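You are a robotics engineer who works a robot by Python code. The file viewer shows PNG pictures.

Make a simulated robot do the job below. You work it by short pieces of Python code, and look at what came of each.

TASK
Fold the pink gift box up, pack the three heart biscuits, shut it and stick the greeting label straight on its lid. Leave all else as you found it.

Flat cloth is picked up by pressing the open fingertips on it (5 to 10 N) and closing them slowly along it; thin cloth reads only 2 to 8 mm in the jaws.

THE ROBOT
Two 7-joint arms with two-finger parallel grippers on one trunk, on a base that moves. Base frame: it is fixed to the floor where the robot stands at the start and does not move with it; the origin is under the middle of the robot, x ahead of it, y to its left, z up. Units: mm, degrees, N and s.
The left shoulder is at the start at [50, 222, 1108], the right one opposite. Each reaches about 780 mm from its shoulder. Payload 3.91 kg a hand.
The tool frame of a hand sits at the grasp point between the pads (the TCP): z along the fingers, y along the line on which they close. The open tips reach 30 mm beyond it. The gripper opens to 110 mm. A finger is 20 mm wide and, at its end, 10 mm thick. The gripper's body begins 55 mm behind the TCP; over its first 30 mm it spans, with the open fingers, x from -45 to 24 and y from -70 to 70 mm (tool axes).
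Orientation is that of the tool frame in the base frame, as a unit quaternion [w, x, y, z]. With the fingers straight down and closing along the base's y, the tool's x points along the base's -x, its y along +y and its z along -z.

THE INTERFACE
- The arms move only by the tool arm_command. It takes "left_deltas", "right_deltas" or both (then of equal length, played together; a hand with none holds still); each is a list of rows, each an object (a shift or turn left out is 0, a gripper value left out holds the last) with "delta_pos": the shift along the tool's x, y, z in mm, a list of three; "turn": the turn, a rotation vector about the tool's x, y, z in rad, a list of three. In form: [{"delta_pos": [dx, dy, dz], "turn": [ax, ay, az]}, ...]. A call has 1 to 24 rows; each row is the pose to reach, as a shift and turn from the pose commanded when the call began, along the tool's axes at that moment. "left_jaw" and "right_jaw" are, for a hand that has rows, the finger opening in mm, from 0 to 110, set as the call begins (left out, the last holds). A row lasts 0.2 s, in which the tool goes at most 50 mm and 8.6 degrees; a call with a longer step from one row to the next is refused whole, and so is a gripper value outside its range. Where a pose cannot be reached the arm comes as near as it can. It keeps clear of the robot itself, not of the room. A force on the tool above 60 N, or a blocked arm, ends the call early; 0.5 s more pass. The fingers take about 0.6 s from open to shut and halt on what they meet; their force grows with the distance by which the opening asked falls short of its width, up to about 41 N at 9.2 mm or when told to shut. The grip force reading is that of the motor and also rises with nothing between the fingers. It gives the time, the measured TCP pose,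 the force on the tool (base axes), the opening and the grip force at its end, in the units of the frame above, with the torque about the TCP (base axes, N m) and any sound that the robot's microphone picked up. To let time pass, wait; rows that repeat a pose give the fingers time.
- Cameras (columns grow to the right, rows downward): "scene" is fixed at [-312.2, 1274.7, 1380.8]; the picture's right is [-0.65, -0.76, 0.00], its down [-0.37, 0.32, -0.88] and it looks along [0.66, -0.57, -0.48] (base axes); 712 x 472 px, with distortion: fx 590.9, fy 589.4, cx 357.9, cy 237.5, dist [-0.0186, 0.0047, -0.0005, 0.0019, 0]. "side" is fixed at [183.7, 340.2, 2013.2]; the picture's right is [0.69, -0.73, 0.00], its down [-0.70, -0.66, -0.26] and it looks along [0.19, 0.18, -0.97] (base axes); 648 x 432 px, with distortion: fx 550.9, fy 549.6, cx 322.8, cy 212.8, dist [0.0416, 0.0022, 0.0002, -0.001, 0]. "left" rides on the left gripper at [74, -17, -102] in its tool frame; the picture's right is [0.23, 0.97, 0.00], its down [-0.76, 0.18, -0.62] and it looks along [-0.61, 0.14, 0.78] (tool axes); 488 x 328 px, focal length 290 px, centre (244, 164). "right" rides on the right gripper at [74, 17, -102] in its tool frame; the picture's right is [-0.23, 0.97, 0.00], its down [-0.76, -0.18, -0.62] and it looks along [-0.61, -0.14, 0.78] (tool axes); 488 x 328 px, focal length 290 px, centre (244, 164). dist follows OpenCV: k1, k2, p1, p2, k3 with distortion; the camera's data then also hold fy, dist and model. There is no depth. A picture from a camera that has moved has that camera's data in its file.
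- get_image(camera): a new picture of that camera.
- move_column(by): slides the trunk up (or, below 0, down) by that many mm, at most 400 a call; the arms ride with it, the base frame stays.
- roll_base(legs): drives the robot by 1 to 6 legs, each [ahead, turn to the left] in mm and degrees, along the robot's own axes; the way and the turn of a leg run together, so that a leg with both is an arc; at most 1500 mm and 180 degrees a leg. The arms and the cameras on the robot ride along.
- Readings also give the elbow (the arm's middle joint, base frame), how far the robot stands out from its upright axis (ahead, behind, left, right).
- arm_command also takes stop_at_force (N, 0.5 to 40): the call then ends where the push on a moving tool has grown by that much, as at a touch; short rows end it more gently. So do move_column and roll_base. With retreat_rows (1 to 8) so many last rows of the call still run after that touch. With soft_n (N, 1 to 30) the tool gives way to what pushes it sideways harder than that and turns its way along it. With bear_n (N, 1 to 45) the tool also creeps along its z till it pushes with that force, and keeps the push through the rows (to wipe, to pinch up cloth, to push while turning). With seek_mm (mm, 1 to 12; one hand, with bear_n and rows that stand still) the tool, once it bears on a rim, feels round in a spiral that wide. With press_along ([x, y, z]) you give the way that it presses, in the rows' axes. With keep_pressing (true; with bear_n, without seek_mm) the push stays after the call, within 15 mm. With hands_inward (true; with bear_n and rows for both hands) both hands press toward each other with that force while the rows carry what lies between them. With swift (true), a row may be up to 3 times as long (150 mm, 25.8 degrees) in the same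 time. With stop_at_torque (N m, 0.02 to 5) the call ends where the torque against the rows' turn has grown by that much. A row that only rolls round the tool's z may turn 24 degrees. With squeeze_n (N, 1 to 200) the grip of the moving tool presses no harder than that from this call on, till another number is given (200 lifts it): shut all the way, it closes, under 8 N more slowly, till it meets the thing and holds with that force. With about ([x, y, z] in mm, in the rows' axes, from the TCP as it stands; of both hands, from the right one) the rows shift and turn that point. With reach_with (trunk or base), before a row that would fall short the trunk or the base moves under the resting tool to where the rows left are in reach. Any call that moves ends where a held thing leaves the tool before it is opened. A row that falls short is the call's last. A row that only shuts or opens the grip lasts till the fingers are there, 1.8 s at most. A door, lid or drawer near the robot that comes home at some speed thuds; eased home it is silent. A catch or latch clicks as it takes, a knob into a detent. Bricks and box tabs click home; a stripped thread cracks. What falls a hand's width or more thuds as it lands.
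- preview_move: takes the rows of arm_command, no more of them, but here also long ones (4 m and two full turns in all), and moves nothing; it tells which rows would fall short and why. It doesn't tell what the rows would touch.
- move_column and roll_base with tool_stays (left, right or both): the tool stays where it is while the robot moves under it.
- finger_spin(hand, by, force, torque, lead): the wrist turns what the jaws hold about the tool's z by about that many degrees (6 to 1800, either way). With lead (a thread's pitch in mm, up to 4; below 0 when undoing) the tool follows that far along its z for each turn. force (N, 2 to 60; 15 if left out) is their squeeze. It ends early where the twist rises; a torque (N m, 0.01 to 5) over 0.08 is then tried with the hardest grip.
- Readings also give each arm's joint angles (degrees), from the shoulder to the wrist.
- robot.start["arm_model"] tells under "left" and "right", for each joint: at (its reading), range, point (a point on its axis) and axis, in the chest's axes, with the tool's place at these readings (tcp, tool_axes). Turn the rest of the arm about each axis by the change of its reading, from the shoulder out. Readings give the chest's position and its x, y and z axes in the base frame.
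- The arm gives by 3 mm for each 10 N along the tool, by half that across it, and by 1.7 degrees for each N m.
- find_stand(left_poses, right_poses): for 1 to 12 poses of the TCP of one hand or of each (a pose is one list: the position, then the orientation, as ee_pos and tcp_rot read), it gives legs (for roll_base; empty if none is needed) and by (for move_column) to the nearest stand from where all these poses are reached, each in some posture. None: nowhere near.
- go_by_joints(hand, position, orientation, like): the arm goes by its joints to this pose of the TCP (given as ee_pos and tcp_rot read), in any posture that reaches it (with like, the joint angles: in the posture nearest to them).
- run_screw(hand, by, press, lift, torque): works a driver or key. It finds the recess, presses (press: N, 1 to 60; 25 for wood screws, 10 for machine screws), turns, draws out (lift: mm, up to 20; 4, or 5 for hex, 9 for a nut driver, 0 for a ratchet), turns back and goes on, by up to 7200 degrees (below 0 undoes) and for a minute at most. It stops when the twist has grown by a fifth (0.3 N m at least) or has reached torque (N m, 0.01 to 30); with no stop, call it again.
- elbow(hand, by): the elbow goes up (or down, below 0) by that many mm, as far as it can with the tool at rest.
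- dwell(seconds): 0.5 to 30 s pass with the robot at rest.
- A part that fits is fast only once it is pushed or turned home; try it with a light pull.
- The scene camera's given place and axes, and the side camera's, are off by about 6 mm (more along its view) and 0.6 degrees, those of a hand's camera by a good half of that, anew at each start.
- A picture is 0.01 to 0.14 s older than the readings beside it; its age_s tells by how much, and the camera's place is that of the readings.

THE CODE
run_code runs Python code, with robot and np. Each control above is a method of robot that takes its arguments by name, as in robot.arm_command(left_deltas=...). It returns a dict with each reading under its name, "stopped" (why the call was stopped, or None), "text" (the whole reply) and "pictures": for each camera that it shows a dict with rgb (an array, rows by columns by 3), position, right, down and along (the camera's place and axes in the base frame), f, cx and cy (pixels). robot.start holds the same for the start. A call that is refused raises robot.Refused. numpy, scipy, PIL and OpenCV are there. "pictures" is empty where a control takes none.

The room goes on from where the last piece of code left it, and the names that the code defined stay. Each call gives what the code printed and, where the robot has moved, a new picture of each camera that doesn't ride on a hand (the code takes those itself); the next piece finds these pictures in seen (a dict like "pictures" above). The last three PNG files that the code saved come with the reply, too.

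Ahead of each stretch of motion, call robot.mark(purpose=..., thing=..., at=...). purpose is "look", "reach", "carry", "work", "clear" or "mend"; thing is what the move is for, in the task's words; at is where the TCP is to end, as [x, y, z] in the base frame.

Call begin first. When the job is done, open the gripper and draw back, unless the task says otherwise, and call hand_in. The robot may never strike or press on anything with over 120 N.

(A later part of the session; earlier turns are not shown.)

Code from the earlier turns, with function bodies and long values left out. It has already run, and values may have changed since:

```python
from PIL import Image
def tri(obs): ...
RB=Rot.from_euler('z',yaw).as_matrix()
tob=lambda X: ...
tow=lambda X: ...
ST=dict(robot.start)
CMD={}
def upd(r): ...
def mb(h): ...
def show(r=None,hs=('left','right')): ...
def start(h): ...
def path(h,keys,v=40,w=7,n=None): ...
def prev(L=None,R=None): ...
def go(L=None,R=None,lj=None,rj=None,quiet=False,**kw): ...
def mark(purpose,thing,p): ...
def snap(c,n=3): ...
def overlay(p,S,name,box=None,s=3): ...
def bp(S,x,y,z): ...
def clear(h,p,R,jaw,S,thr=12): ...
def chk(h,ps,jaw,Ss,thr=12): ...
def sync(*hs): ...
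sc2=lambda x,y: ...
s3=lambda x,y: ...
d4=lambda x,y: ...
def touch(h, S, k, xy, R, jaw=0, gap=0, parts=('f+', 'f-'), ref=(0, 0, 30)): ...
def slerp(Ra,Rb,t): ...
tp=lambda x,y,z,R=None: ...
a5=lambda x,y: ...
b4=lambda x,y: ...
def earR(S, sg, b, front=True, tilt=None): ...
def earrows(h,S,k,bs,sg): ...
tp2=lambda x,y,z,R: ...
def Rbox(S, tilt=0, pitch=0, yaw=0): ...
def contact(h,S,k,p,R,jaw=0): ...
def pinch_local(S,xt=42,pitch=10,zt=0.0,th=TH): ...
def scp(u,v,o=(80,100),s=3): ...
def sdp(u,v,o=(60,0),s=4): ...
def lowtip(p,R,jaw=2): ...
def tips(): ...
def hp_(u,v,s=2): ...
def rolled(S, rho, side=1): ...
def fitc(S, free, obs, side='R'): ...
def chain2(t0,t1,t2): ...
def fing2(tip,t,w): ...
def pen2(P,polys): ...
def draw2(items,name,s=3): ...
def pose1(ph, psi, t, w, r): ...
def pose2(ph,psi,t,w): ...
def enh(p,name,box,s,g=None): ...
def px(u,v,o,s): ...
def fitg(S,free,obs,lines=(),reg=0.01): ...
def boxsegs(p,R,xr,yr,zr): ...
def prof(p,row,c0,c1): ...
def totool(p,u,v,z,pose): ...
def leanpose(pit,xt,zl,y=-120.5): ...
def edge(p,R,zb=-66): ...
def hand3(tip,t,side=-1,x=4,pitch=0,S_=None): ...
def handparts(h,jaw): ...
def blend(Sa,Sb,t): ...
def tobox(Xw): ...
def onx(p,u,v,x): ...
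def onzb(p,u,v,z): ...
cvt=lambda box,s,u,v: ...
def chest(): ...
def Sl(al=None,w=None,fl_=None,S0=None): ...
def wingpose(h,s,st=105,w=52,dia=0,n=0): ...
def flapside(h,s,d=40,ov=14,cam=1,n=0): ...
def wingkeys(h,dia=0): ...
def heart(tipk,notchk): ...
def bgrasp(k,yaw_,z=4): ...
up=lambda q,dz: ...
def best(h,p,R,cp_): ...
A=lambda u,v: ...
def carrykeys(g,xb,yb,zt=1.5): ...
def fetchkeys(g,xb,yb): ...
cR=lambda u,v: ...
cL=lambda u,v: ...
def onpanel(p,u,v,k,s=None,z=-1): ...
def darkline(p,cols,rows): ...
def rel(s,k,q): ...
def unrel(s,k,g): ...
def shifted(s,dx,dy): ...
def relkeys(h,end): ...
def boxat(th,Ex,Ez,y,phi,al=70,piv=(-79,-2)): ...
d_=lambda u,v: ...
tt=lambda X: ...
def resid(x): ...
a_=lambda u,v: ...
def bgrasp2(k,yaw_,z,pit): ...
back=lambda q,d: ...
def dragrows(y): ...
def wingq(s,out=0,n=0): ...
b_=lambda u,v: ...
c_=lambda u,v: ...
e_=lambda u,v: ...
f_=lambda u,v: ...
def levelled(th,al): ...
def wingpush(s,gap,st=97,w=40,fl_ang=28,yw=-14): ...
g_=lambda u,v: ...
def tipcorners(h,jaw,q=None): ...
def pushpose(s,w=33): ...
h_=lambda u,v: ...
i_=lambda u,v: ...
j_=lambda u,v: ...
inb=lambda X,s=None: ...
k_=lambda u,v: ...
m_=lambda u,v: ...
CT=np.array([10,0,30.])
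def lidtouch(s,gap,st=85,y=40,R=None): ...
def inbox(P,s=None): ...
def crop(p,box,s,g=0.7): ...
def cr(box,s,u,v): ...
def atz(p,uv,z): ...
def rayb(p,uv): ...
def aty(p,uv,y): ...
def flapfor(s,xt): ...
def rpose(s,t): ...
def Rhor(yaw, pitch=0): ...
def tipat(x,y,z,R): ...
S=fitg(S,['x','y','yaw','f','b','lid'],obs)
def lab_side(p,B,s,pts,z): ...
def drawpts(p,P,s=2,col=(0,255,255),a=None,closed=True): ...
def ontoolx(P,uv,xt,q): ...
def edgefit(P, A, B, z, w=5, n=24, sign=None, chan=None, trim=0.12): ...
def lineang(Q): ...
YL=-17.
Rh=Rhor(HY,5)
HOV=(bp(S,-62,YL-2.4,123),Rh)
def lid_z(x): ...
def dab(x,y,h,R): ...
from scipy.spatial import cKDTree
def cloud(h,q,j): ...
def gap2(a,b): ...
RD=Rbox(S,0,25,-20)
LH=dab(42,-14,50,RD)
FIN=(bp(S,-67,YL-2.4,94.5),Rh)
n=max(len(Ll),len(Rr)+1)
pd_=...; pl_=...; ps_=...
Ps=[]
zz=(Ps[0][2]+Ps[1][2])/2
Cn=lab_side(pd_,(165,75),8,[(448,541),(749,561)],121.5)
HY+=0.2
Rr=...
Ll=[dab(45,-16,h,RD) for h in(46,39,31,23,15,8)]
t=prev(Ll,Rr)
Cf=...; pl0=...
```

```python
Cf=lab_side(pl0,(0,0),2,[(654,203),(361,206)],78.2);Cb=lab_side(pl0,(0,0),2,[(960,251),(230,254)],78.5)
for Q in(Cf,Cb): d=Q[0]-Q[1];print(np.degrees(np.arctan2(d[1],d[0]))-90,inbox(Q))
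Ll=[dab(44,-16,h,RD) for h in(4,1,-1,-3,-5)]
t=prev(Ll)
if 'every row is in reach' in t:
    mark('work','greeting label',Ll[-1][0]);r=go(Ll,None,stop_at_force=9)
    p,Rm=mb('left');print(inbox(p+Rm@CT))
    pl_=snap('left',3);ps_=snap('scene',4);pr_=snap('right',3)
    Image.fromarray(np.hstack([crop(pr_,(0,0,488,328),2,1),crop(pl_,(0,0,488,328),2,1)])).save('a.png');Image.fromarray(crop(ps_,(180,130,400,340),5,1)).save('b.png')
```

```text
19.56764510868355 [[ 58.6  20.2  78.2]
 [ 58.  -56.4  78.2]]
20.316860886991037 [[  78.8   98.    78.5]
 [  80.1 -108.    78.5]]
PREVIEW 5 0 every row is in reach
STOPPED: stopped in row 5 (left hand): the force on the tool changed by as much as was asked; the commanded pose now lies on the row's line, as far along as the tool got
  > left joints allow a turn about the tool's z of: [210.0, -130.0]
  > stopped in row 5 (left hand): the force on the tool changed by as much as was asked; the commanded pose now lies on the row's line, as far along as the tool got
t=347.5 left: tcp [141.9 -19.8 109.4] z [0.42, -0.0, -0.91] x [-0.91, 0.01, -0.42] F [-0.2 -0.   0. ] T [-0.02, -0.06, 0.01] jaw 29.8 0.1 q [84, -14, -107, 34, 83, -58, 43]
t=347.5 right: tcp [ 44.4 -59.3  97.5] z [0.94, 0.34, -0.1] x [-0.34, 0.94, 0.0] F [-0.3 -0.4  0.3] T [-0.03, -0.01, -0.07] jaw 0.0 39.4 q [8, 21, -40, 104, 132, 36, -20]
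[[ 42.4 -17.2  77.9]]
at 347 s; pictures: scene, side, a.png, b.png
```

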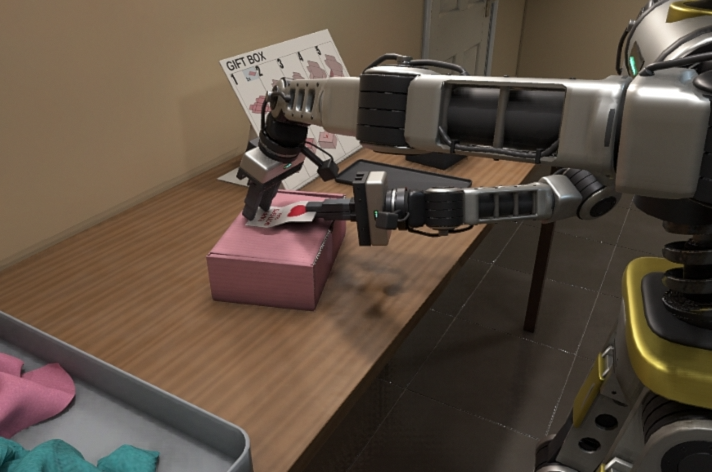

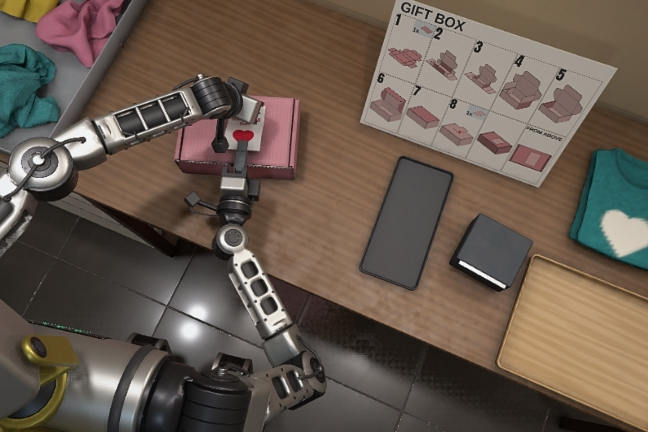

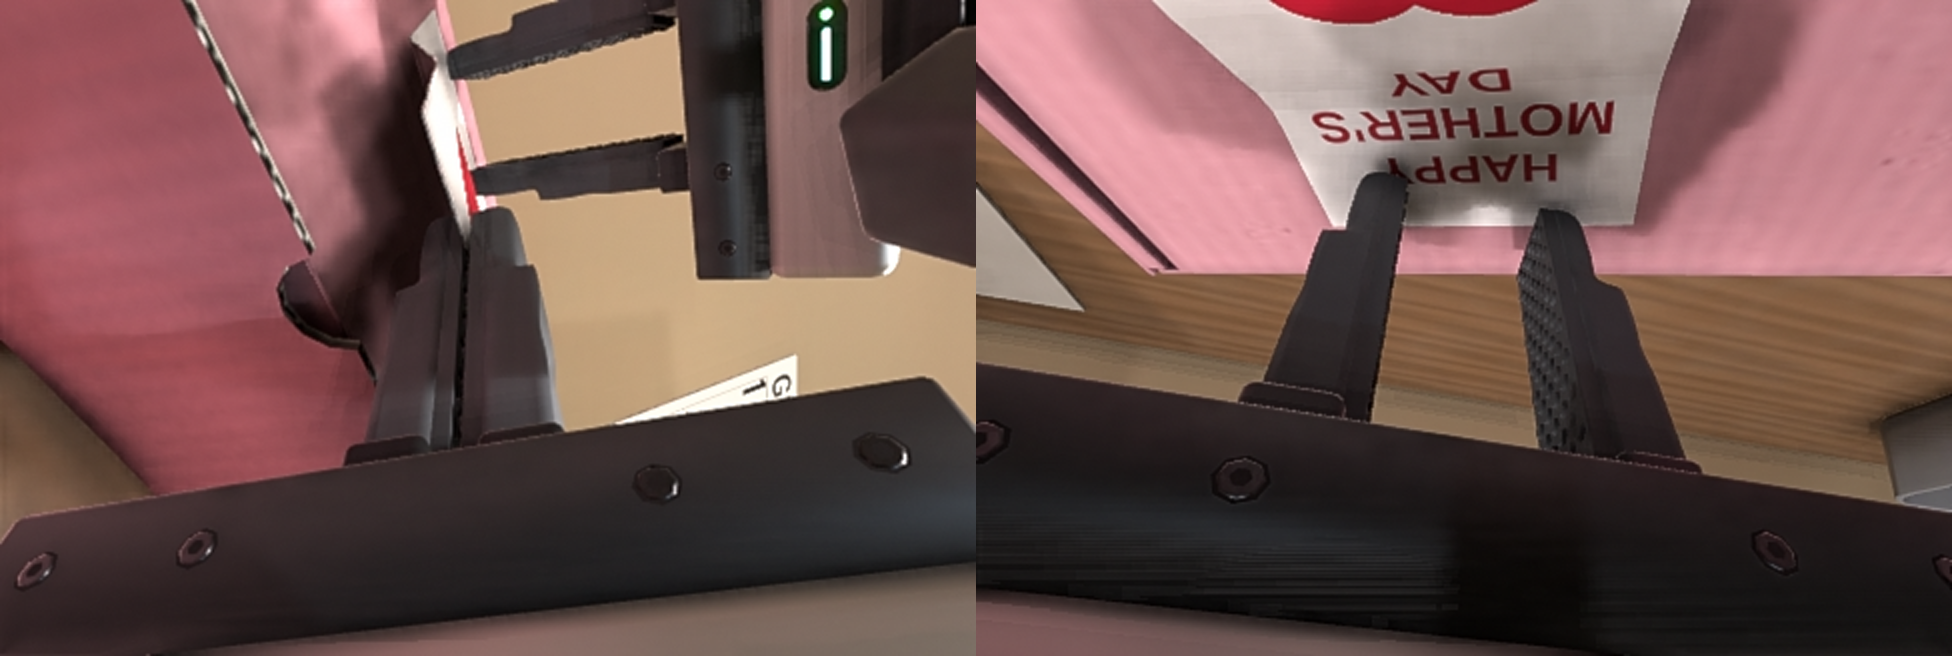

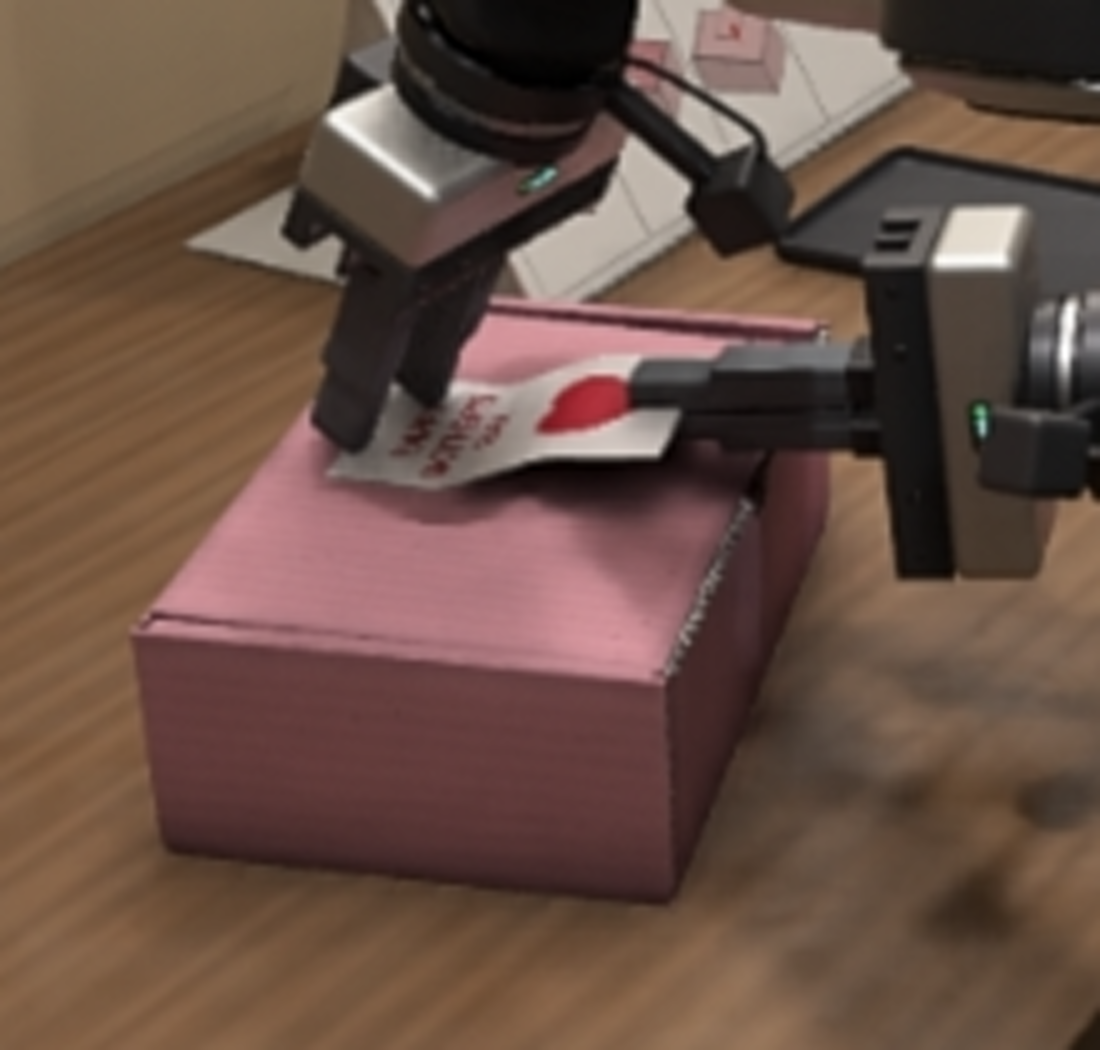

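```python
sync('left')
p,Rm=start('right');z=Rm[:,2]
R1=[(p+[0,0,1.5],Rm),(p+[0,0,2.5]-3*z,Rm),(p+[0,0,2.5]-12*z,Rm),(p+[0,0,2.5]-26*z,Rm),(p+[0,0,3]-45*z,Rm)]
CMDs=dict(CMD);CMD['right']=(tow(R1[-1][0]),RB@Rm)
REST=(bp(S,-165,-215,135),Rhor(HY,8))
R2=path('right',[(bp(S,-135,-50,108),Rhor(HY,6),28),(REST[0],REST[1],40)],v=40);CMD.update(CMDs)
Rr=R1+R2
pl,Rl=start('left');Ll=[(pl-[0,0,min(3,1.5*(i+1))],Rl) for i in range(len(Rr))]
print([gap2(a,b) for a,b in zip(Ll,Rr)],gap2(dab(-41,-16,0,RD),REST));chk('right',Rr,6,Sl(-1.75),4)
t=prev(Ll,Rr)
if 'every row is in reach' in t:
    mark('clear','greeting label',REST[0]);r=go(Ll,Rr,rj=6)
    pl_=snap('left',3);ps_=snap('scene',4);pd_=snap('side',4)
    Image.fromarray(crop(pl_,(0,0,488,328),2,1)).save('a.png');Image.fromarray(crop(ps_,(180,130,400,340),5,1)).save('b.png');Image.fromarray(crop(pd_,(165,75,315,200),8,1)).save('c.png')
```

```text
[np.float64(19.0), np.float64(20.0), np.float64(27.0), np.float64(36.0), np.float64(41.0), np.float64(43.0), np.float64(58.0), np.float64(82.0), np.float64(113.0), np.float64(146.0), np.float64(174.0), np.float64(189.0)] 138.0
right 0 [('f-', 'f', 3)]
PREVIEW 12 12 every row is in reach
  > left joints allow a turn about the tool's z of: [210.0, -130.0]
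  > right joints allow a turn about the tool's z of: [200.0, -200.0]
t=350.8 left: tcp [142.6 -17.5 108. ] z [0.43, 0.0, -0.9] x [-0.9, 0.0, -0.43] F [-1.5 -0.5  7.1] T [0.13, 0.01, 0.0] jaw 29.8 0.0 q [84, -14, -107, 33, 82, -57, 43]
t=350.8 right: tcp [  14.7 -276.4  134.2] z [0.93, 0.33, -0.13] x [-0.33, 0.94, 0.0] F [ 0.7 -0.6 -0.1] T [0.0, 0.06, -0.03] jaw 6.1 0.0 q [-22, 56, -9, 122, 136, 22, 2]
at 351 s; pictures: scene, side, a.png, b.png, c.png
```

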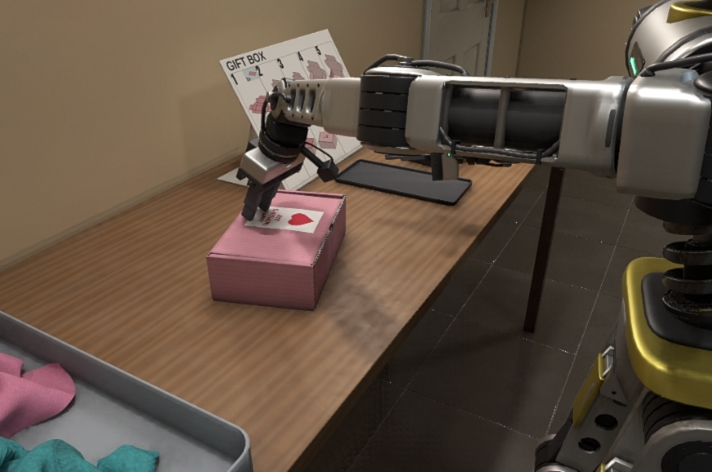

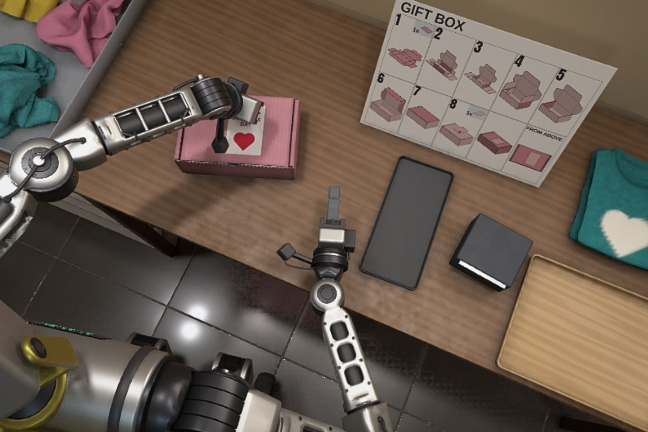

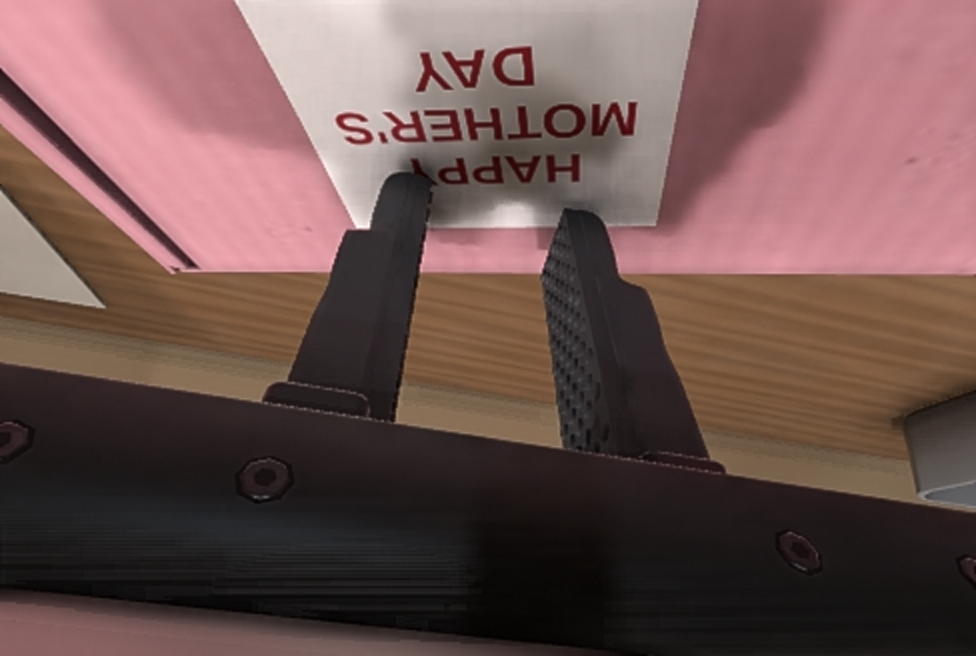

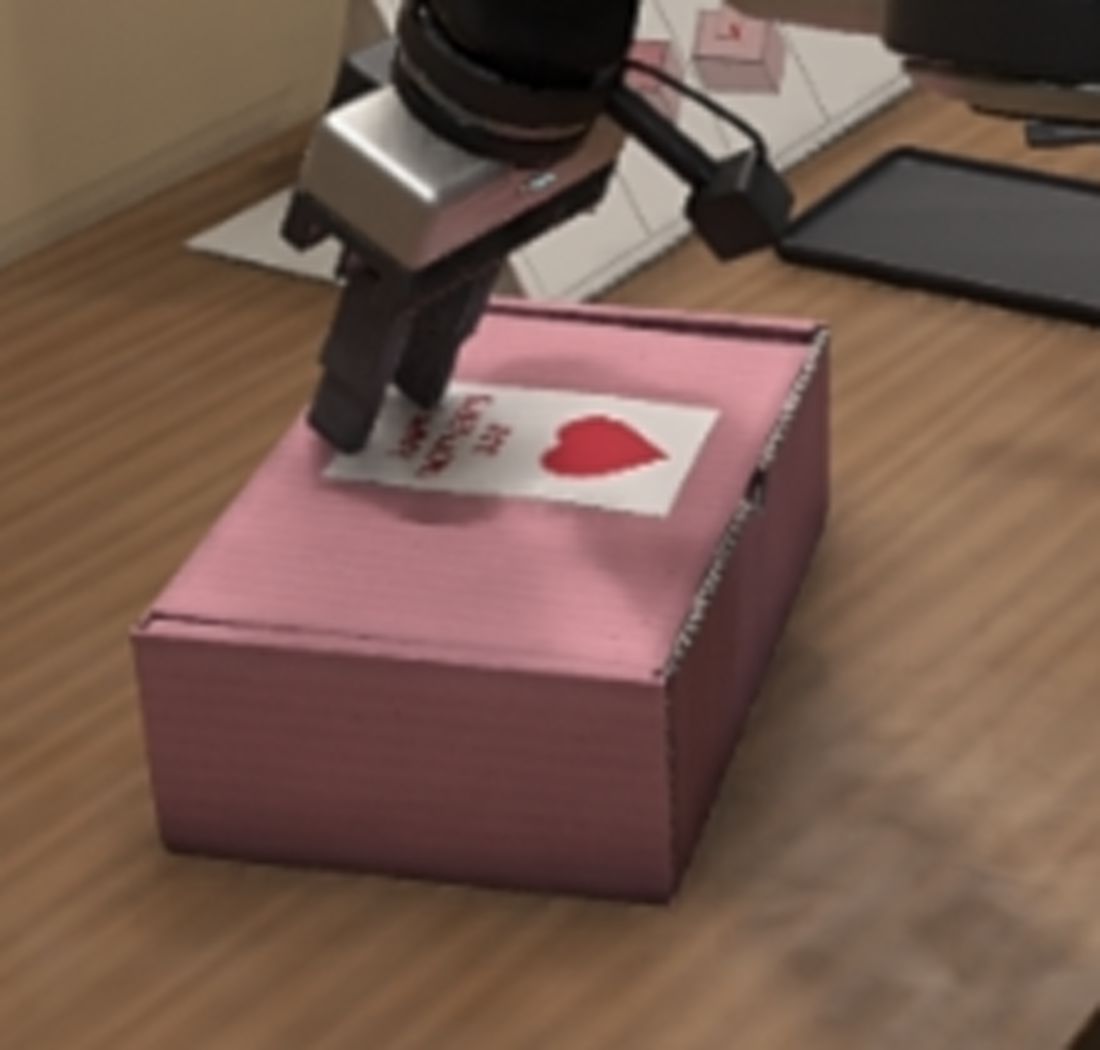

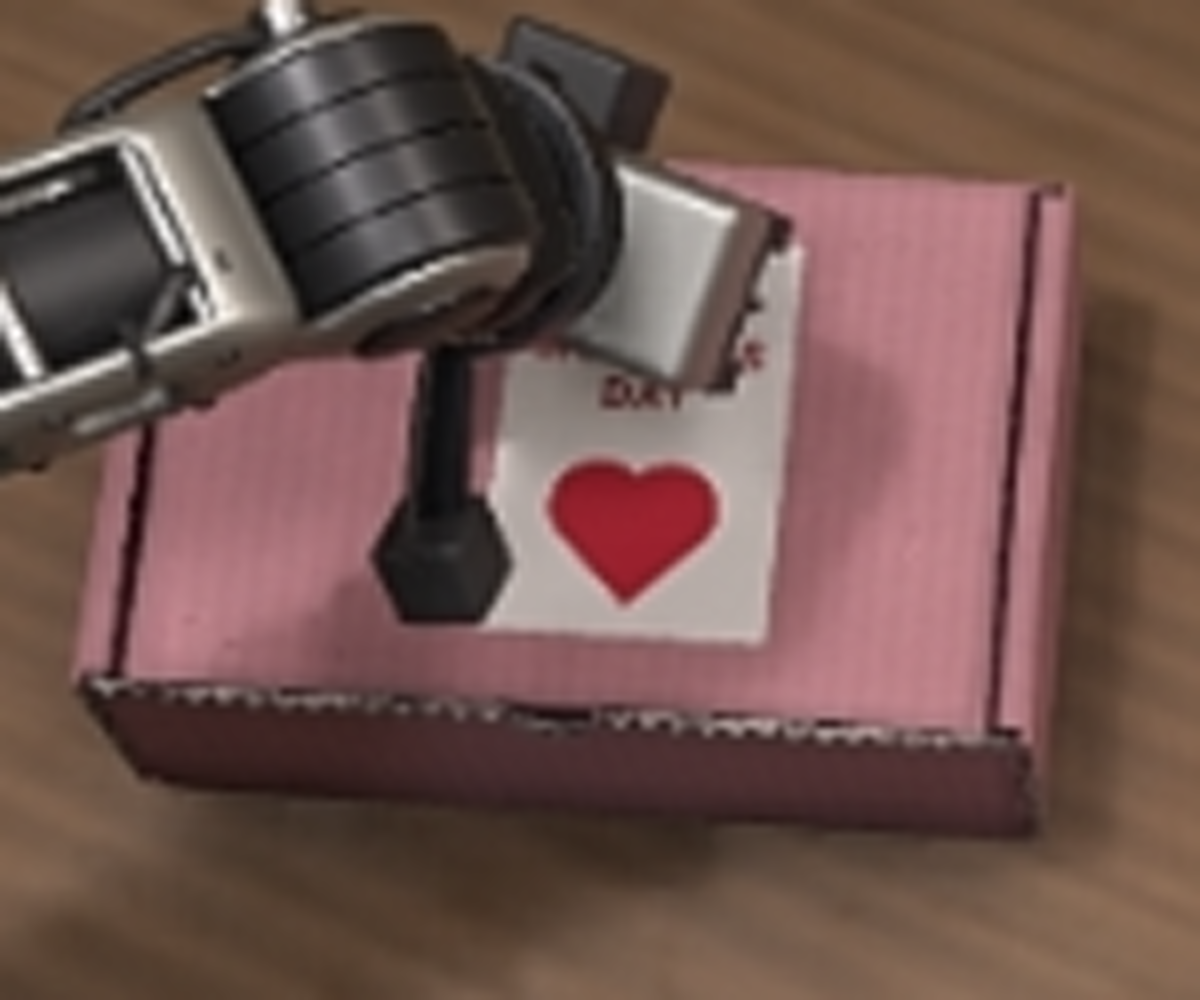

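```python
xp=42.4
for x in(12,-15,-41):
    Ll=[dab(xp,-17.5,5,RD),dab((xp+x)/2-4,-17.5,8,RD),dab(x,-17.5,5,RD),dab(x,-17.5,-1,RD),dab(x,-17.5,-3,RD)]
    mark('work','greeting label',Ll[-1][0]);r=go(Ll,None,quiet=True)
    p,Rm=mb('left');F=RB.T@np.array(ST['left_ft_force']);print(x,inbox(p+Rm@CT),F,r['stopped']);xp=x
    if r['stopped'] or F[2]>25: break
ps_=snap('scene',4);Image.fromarray(crop(ps_,(180,130,400,340),5,1)).save('a.png')
```

```text
> left joints allow a turn about the tool's z of: [220.0, -120.0]
12 [[ 15.2 -15.6  76.4]] [0.4 0.6 7.7] None
  > left joints allow a turn about the tool's z of: [230.0, -110.0]
-15 [[-15.1 -17.4  75.5]] [-1.4 -1.1  6.7] None
  > left joints allow a turn about the tool's z of: [240.0, -140.0]
-41 [[-38.9 -17.2  75.7]] [-1.1  0.5  9.3] None
at 355 s; pictures: scene, side, a.png
```

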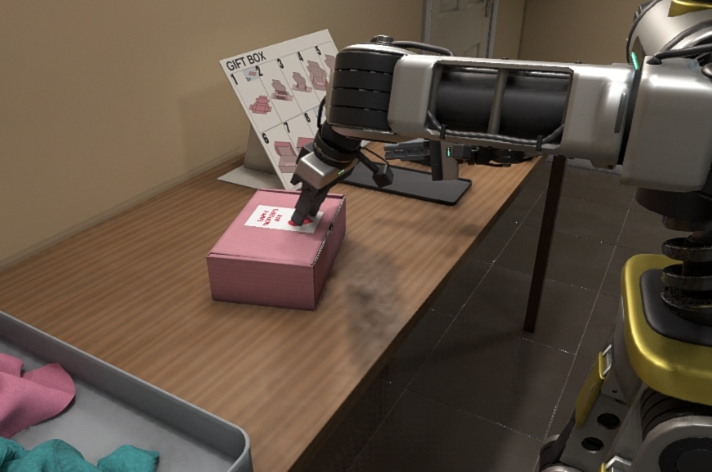

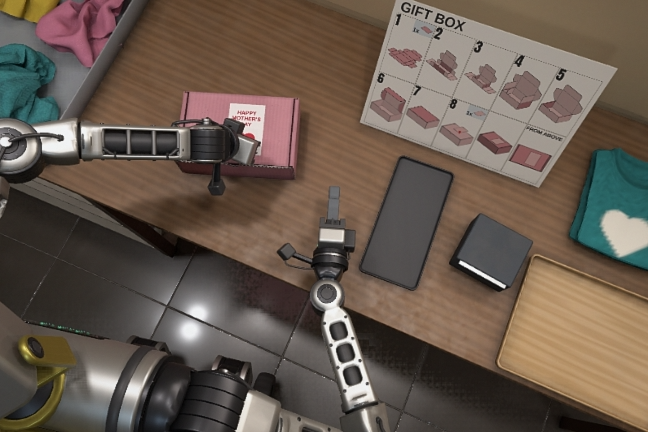

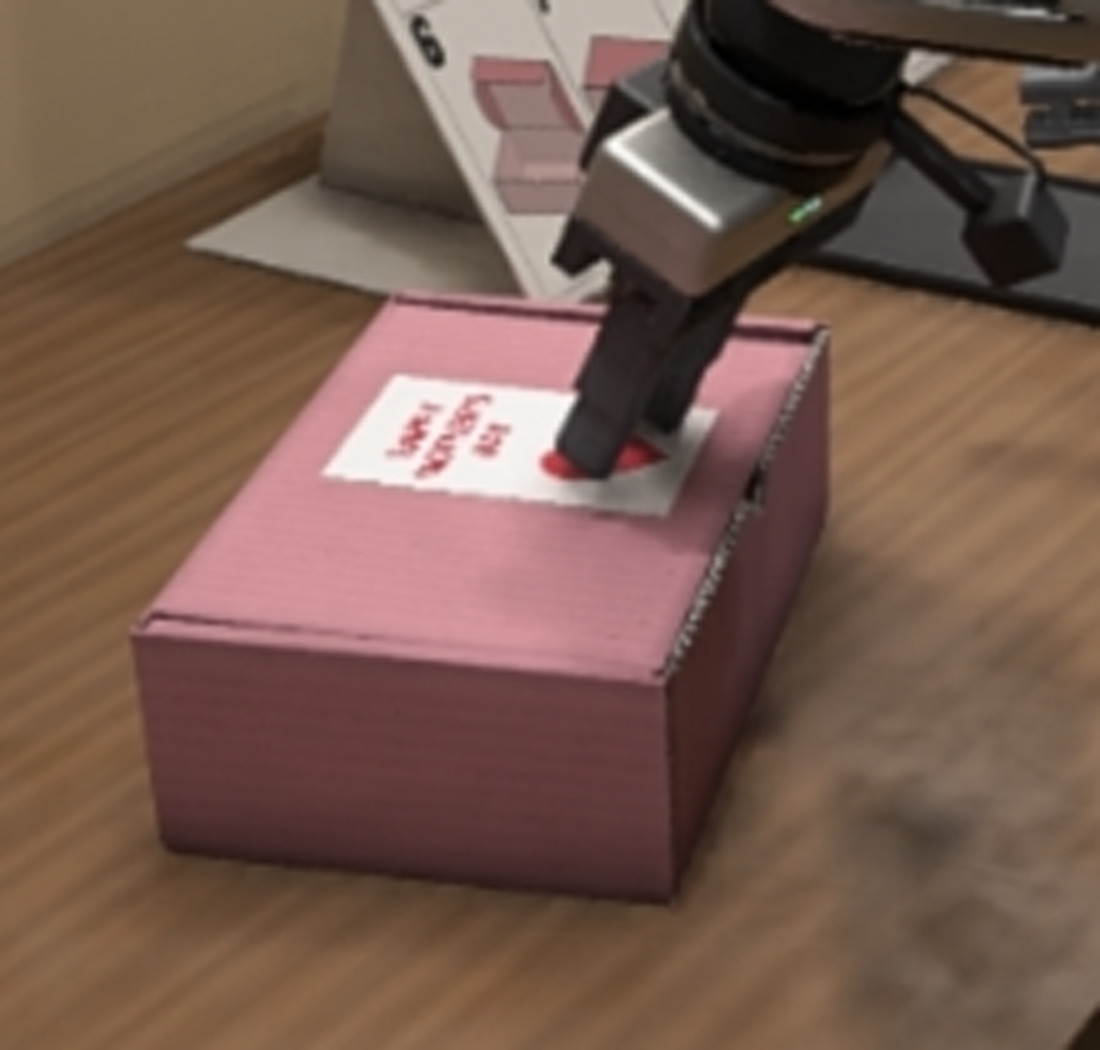

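```python
show(None,('left',))
p,Rm=mb('left');F=RB.T@np.array(ST['left_ft_force']);T=RB.T@np.array(ST['left_torque'])
Ft,Tt=Rm.T@F,Rm.T@T;print(Ft,np.round(Tt,3))
ys=np.arange(-25,26,5);print([(int(y),round(float(np.linalg.norm(np.cross(np.array([10,y,30])/1000,Ft)-Tt)),3)) for y in ys])
for y in(-20,20): q=inbox(p+Rm@np.array([10,y,30]))[0];print(y,q,round(q[2]-lid_z(q[0]),2))
pl_=snap('left',4);Image.fromarray(crop(pl_,(0,0,488,328),3,1)).save('a.png')
pr_=snap('right',4);Image.fromarray(crop(pr_,(0,0,488,328),2,1)).save('b.png')
```

```text
t=354.6 left: tcp [ 65.1 -47.7 107.1] z [0.43, 0.01, -0.9] x [-0.9, -0.01, -0.43] F [-1.1  0.5  9.3] T [0.14, 0.0, -0.02] jaw 29.9 0.7 q [89, -6, -111, 66, 72, -60, 71]
[-3.   0.6 -8.9] [-0.1  0.   0.1]
[(-25, 0.354), (-20, 0.307), (-15, 0.261), (-10, 0.215), (-5, 0.169), (0, 0.124), (5, 0.08), (10, 0.044), (15, 0.043), (20, 0.078), (25, 0.122)]
-20 [-45.5 -36.1  75.6] 1.07
20 [-32.3   1.6  75.8] 0.9
at 355 s; pictures: a.png, b.png
```

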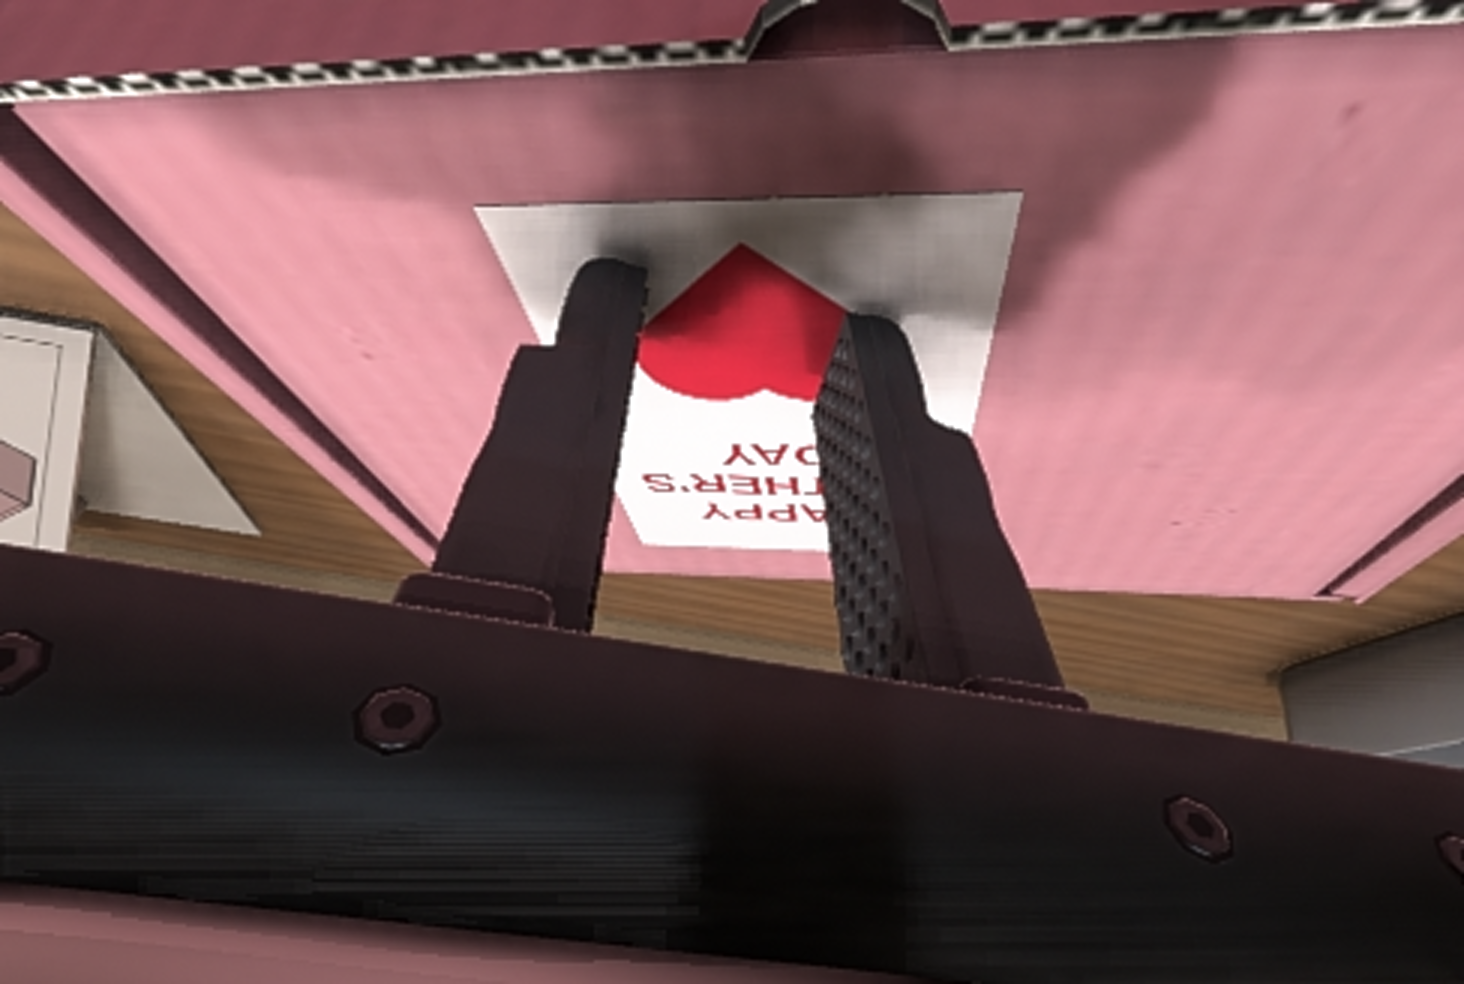

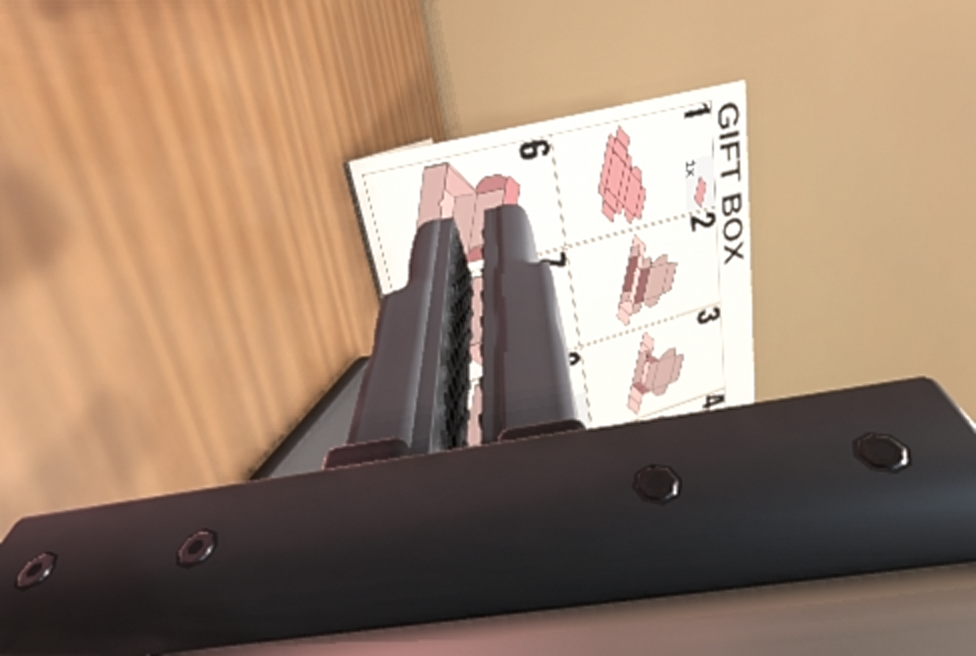

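```python
pl,Rl=start('left');LE=(bp(S,-95,150,195),Rl)
Ll=path('left',[(pl+[0,0,22],Rl,20),(LE[0],Rl,38)],v=38)
p,Rm=start('right');RE=(p+[-10,-25,35],Rm);Rr=path('right',[RE],n=len(Ll))
t=prev(Ll,Rr)
if 'every row is in reach' in t:
    mark('clear','gift box',LE[0]);r=go(Ll,Rr,lj=60,rj=60)
    r=upd(robot.dwell(seconds=2))
    ps_=snap('scene',8);pd_=snap('side',8);pl_=snap('left',4)
    Image.fromarray(crop(ps_,(180,150,380,330),6,1)).save('a.png');Image.fromarray(crop(pd_,(165,80,315,195),8,1)).save('b.png');Image.fromarray(crop(pl_,(0,0,488,328),2,1)).save('c.png')
```

```text
PREVIEW 8 8 every row is in reach
  > left joints allow a turn about the tool's z of: [260.0, -100.0]
  > right joints allow a turn about the tool's z of: [190.0, -210.0]
t=357.2 left: tcp [-40.4  89.  193.7] z [0.43, 0.0, -0.9] x [-0.9, -0.01, -0.43] F [-0.3  0.2 -0.4] T [0.0, -0.02, -0.02] jaw 59.9 0.1 q [105, 28, -110, 113, 71, -67, 80]
t=357.2 right: tcp [   6.7 -302.1  169.1] z [0.93, 0.33, -0.14] x [-0.33, 0.94, 0.01] F [-0.7 -0.3 -0.5] T [0.02, 0.0, -0.01] jaw 59.9 0.0 q [-33, 61, 4, 126, 138, 21, 6]
at 359 s; pictures: scene, side, a.png, b.png, c.png
```

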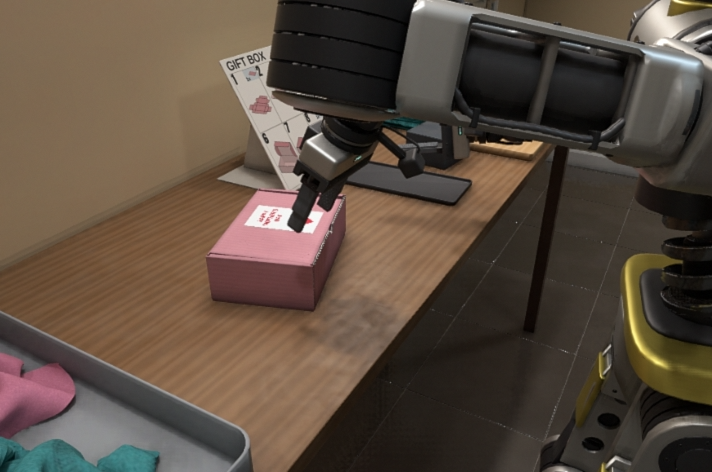

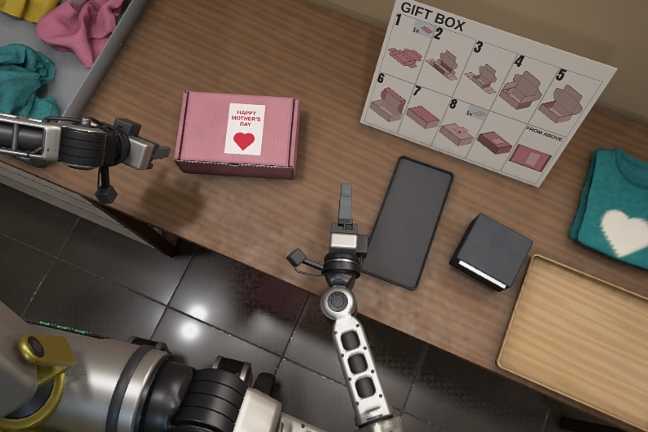

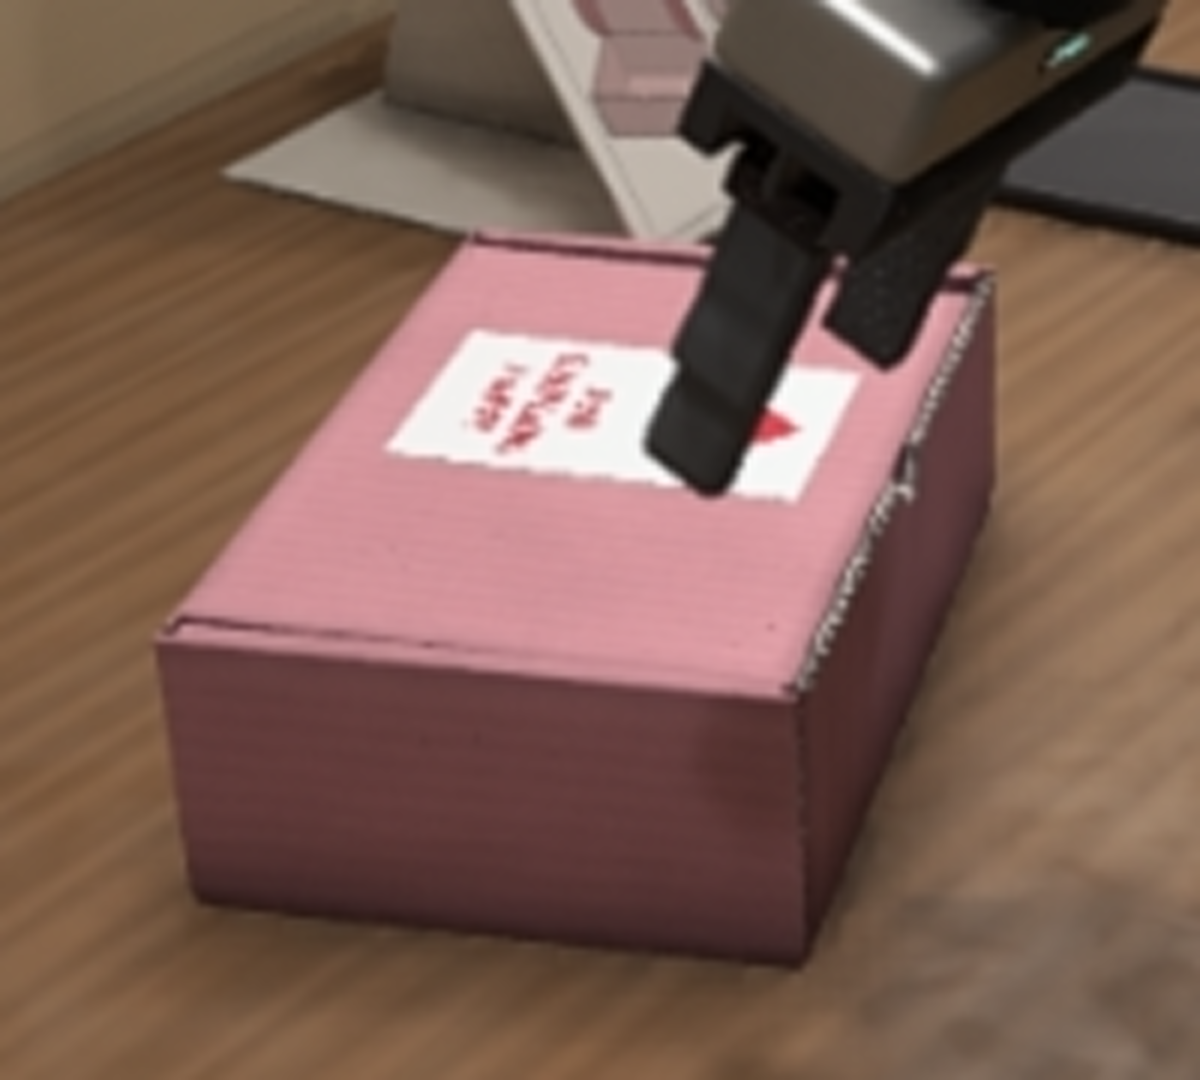

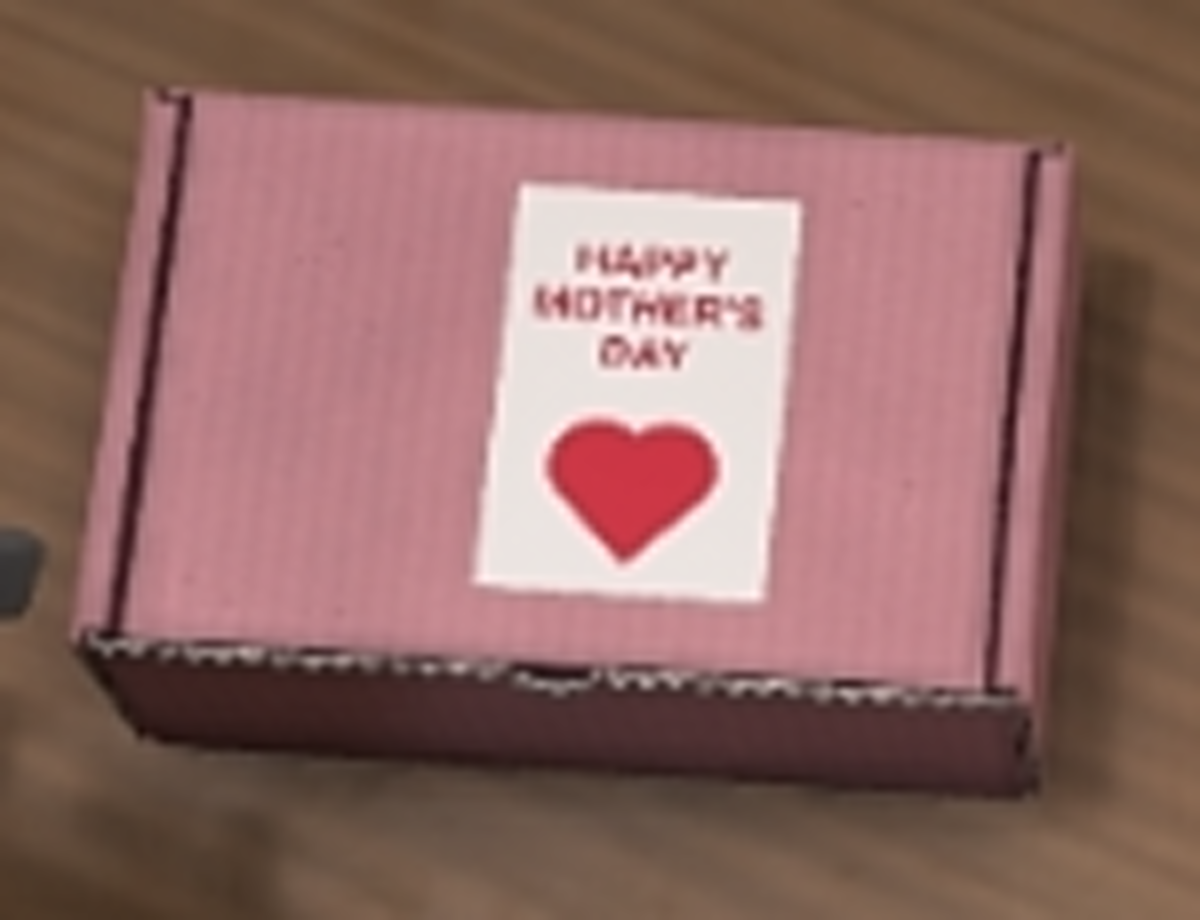

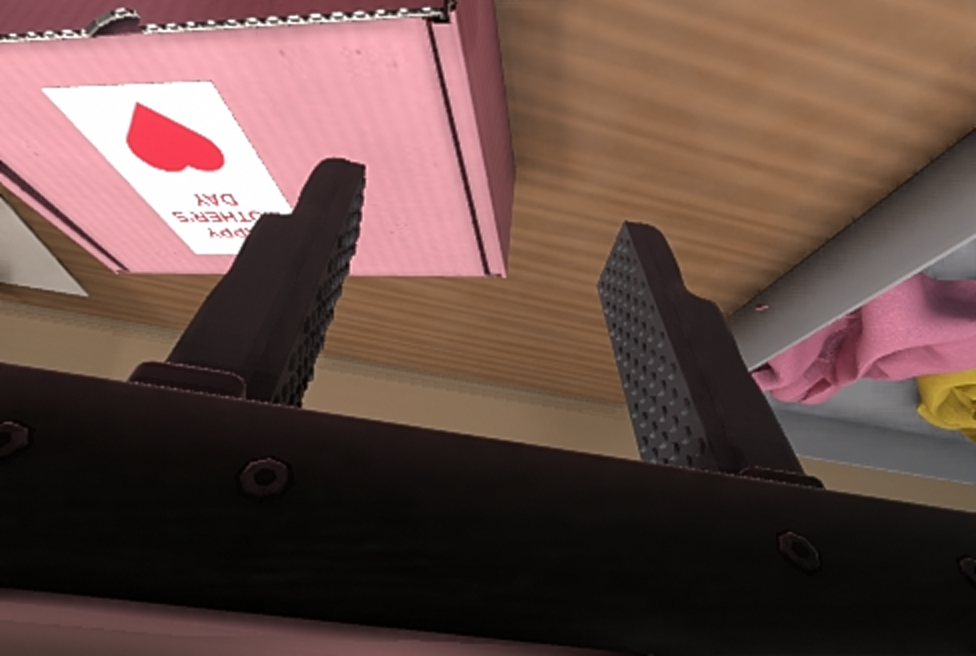

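```python
C=lab_side(pd_,(165,80),8,[(521,182),(803,201),(762,604),(473,582)],77);print(inbox(C))
for i in range(4): print('label edge',lineang(edgefit(pd_,C[i],C[(i+1)%4],77,2,n=30,chan=[0,1,0],trim=.06)))
print('box back',lineang(edgefit(pd_,bp(S,80,105,78),bp(S,80,-105,78),78,3,n=50,chan=[0,0,1])))
print('box front foot',lineang(edgefit(pd_,bp(S,-80,118,-2),bp(S,-80,-118,-2),-2,3,n=40,chan=[0,1,0])))
st=robot.start['pictures']
Image.fromarray(np.hstack([st['side']['rgb'],pd_['rgb']])).save('a.png')
Image.fromarray(np.hstack([st['scene']['rgb'],ps_['rgb']])).save('b.png')
```

```text
[[ 60.2  22.   77. ]
 [ 59.9 -54.3  77. ]
 [-57.  -54.2  77. ]
 [-56.   22.1  77. ]]
label edge (np.float64(19.57), np.float64(0.3), array([ 59.7, -16.1]))
label edge (np.float64(20.11), np.float64(0.21), array([  1.2, -54.4]))
label edge (np.float64(20.38), np.float64(0.14), array([-56.9, -19.1]))
label edge (np.float64(20.1), np.float64(0.24), array([ 1.6, 22.2]))
box back (np.float64(20.27), np.float64(0.17), array([80.8,  7.7]))
box front foot (np.float64(20.03), np.float64(0.39), array([-80. ,  -0.6]))
at 359 s; pictures: a.png, b.png
```

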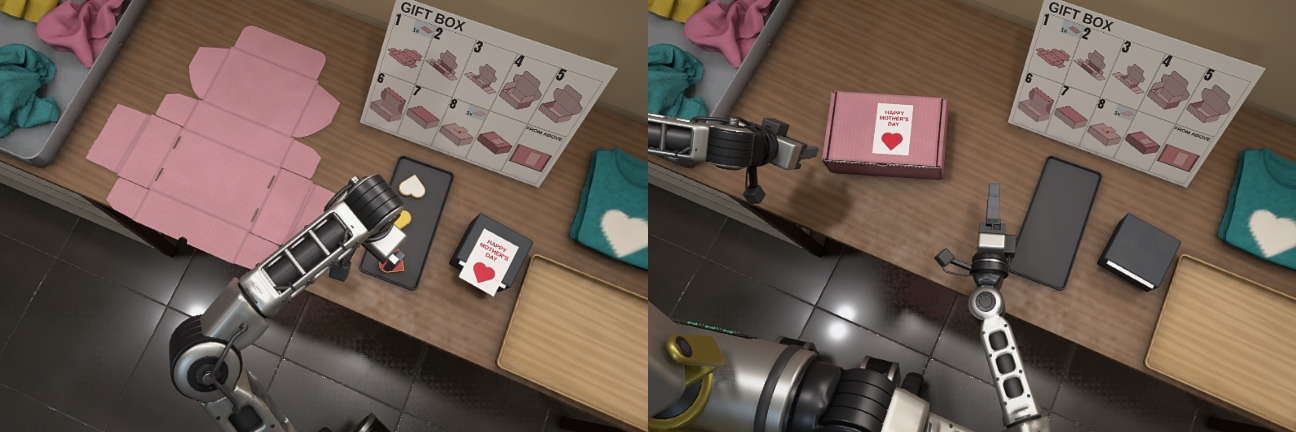

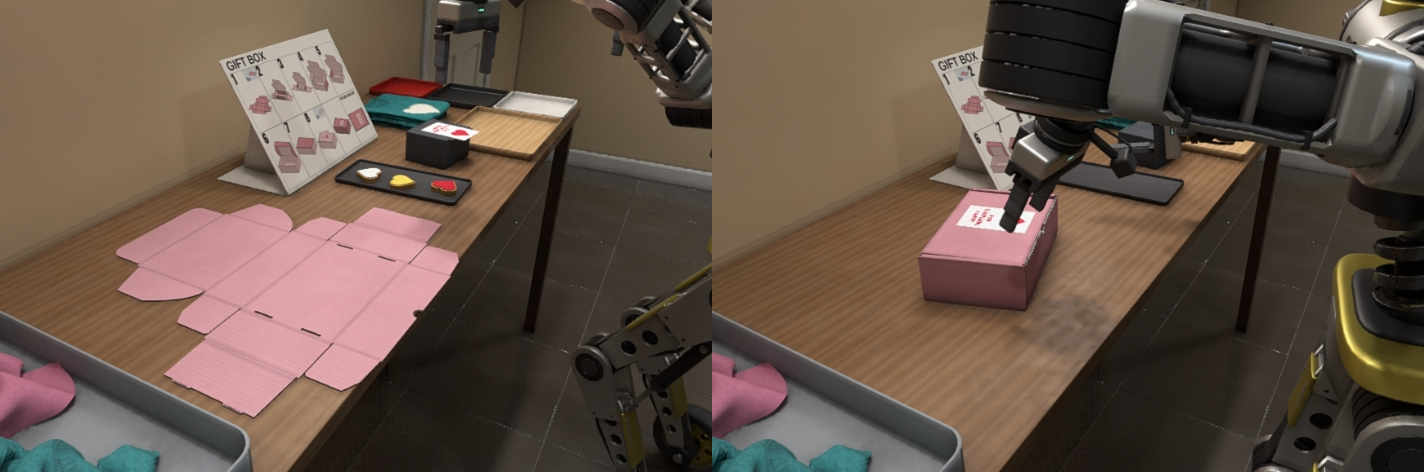

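Request:
hand_in()

```text
Handed in.
```

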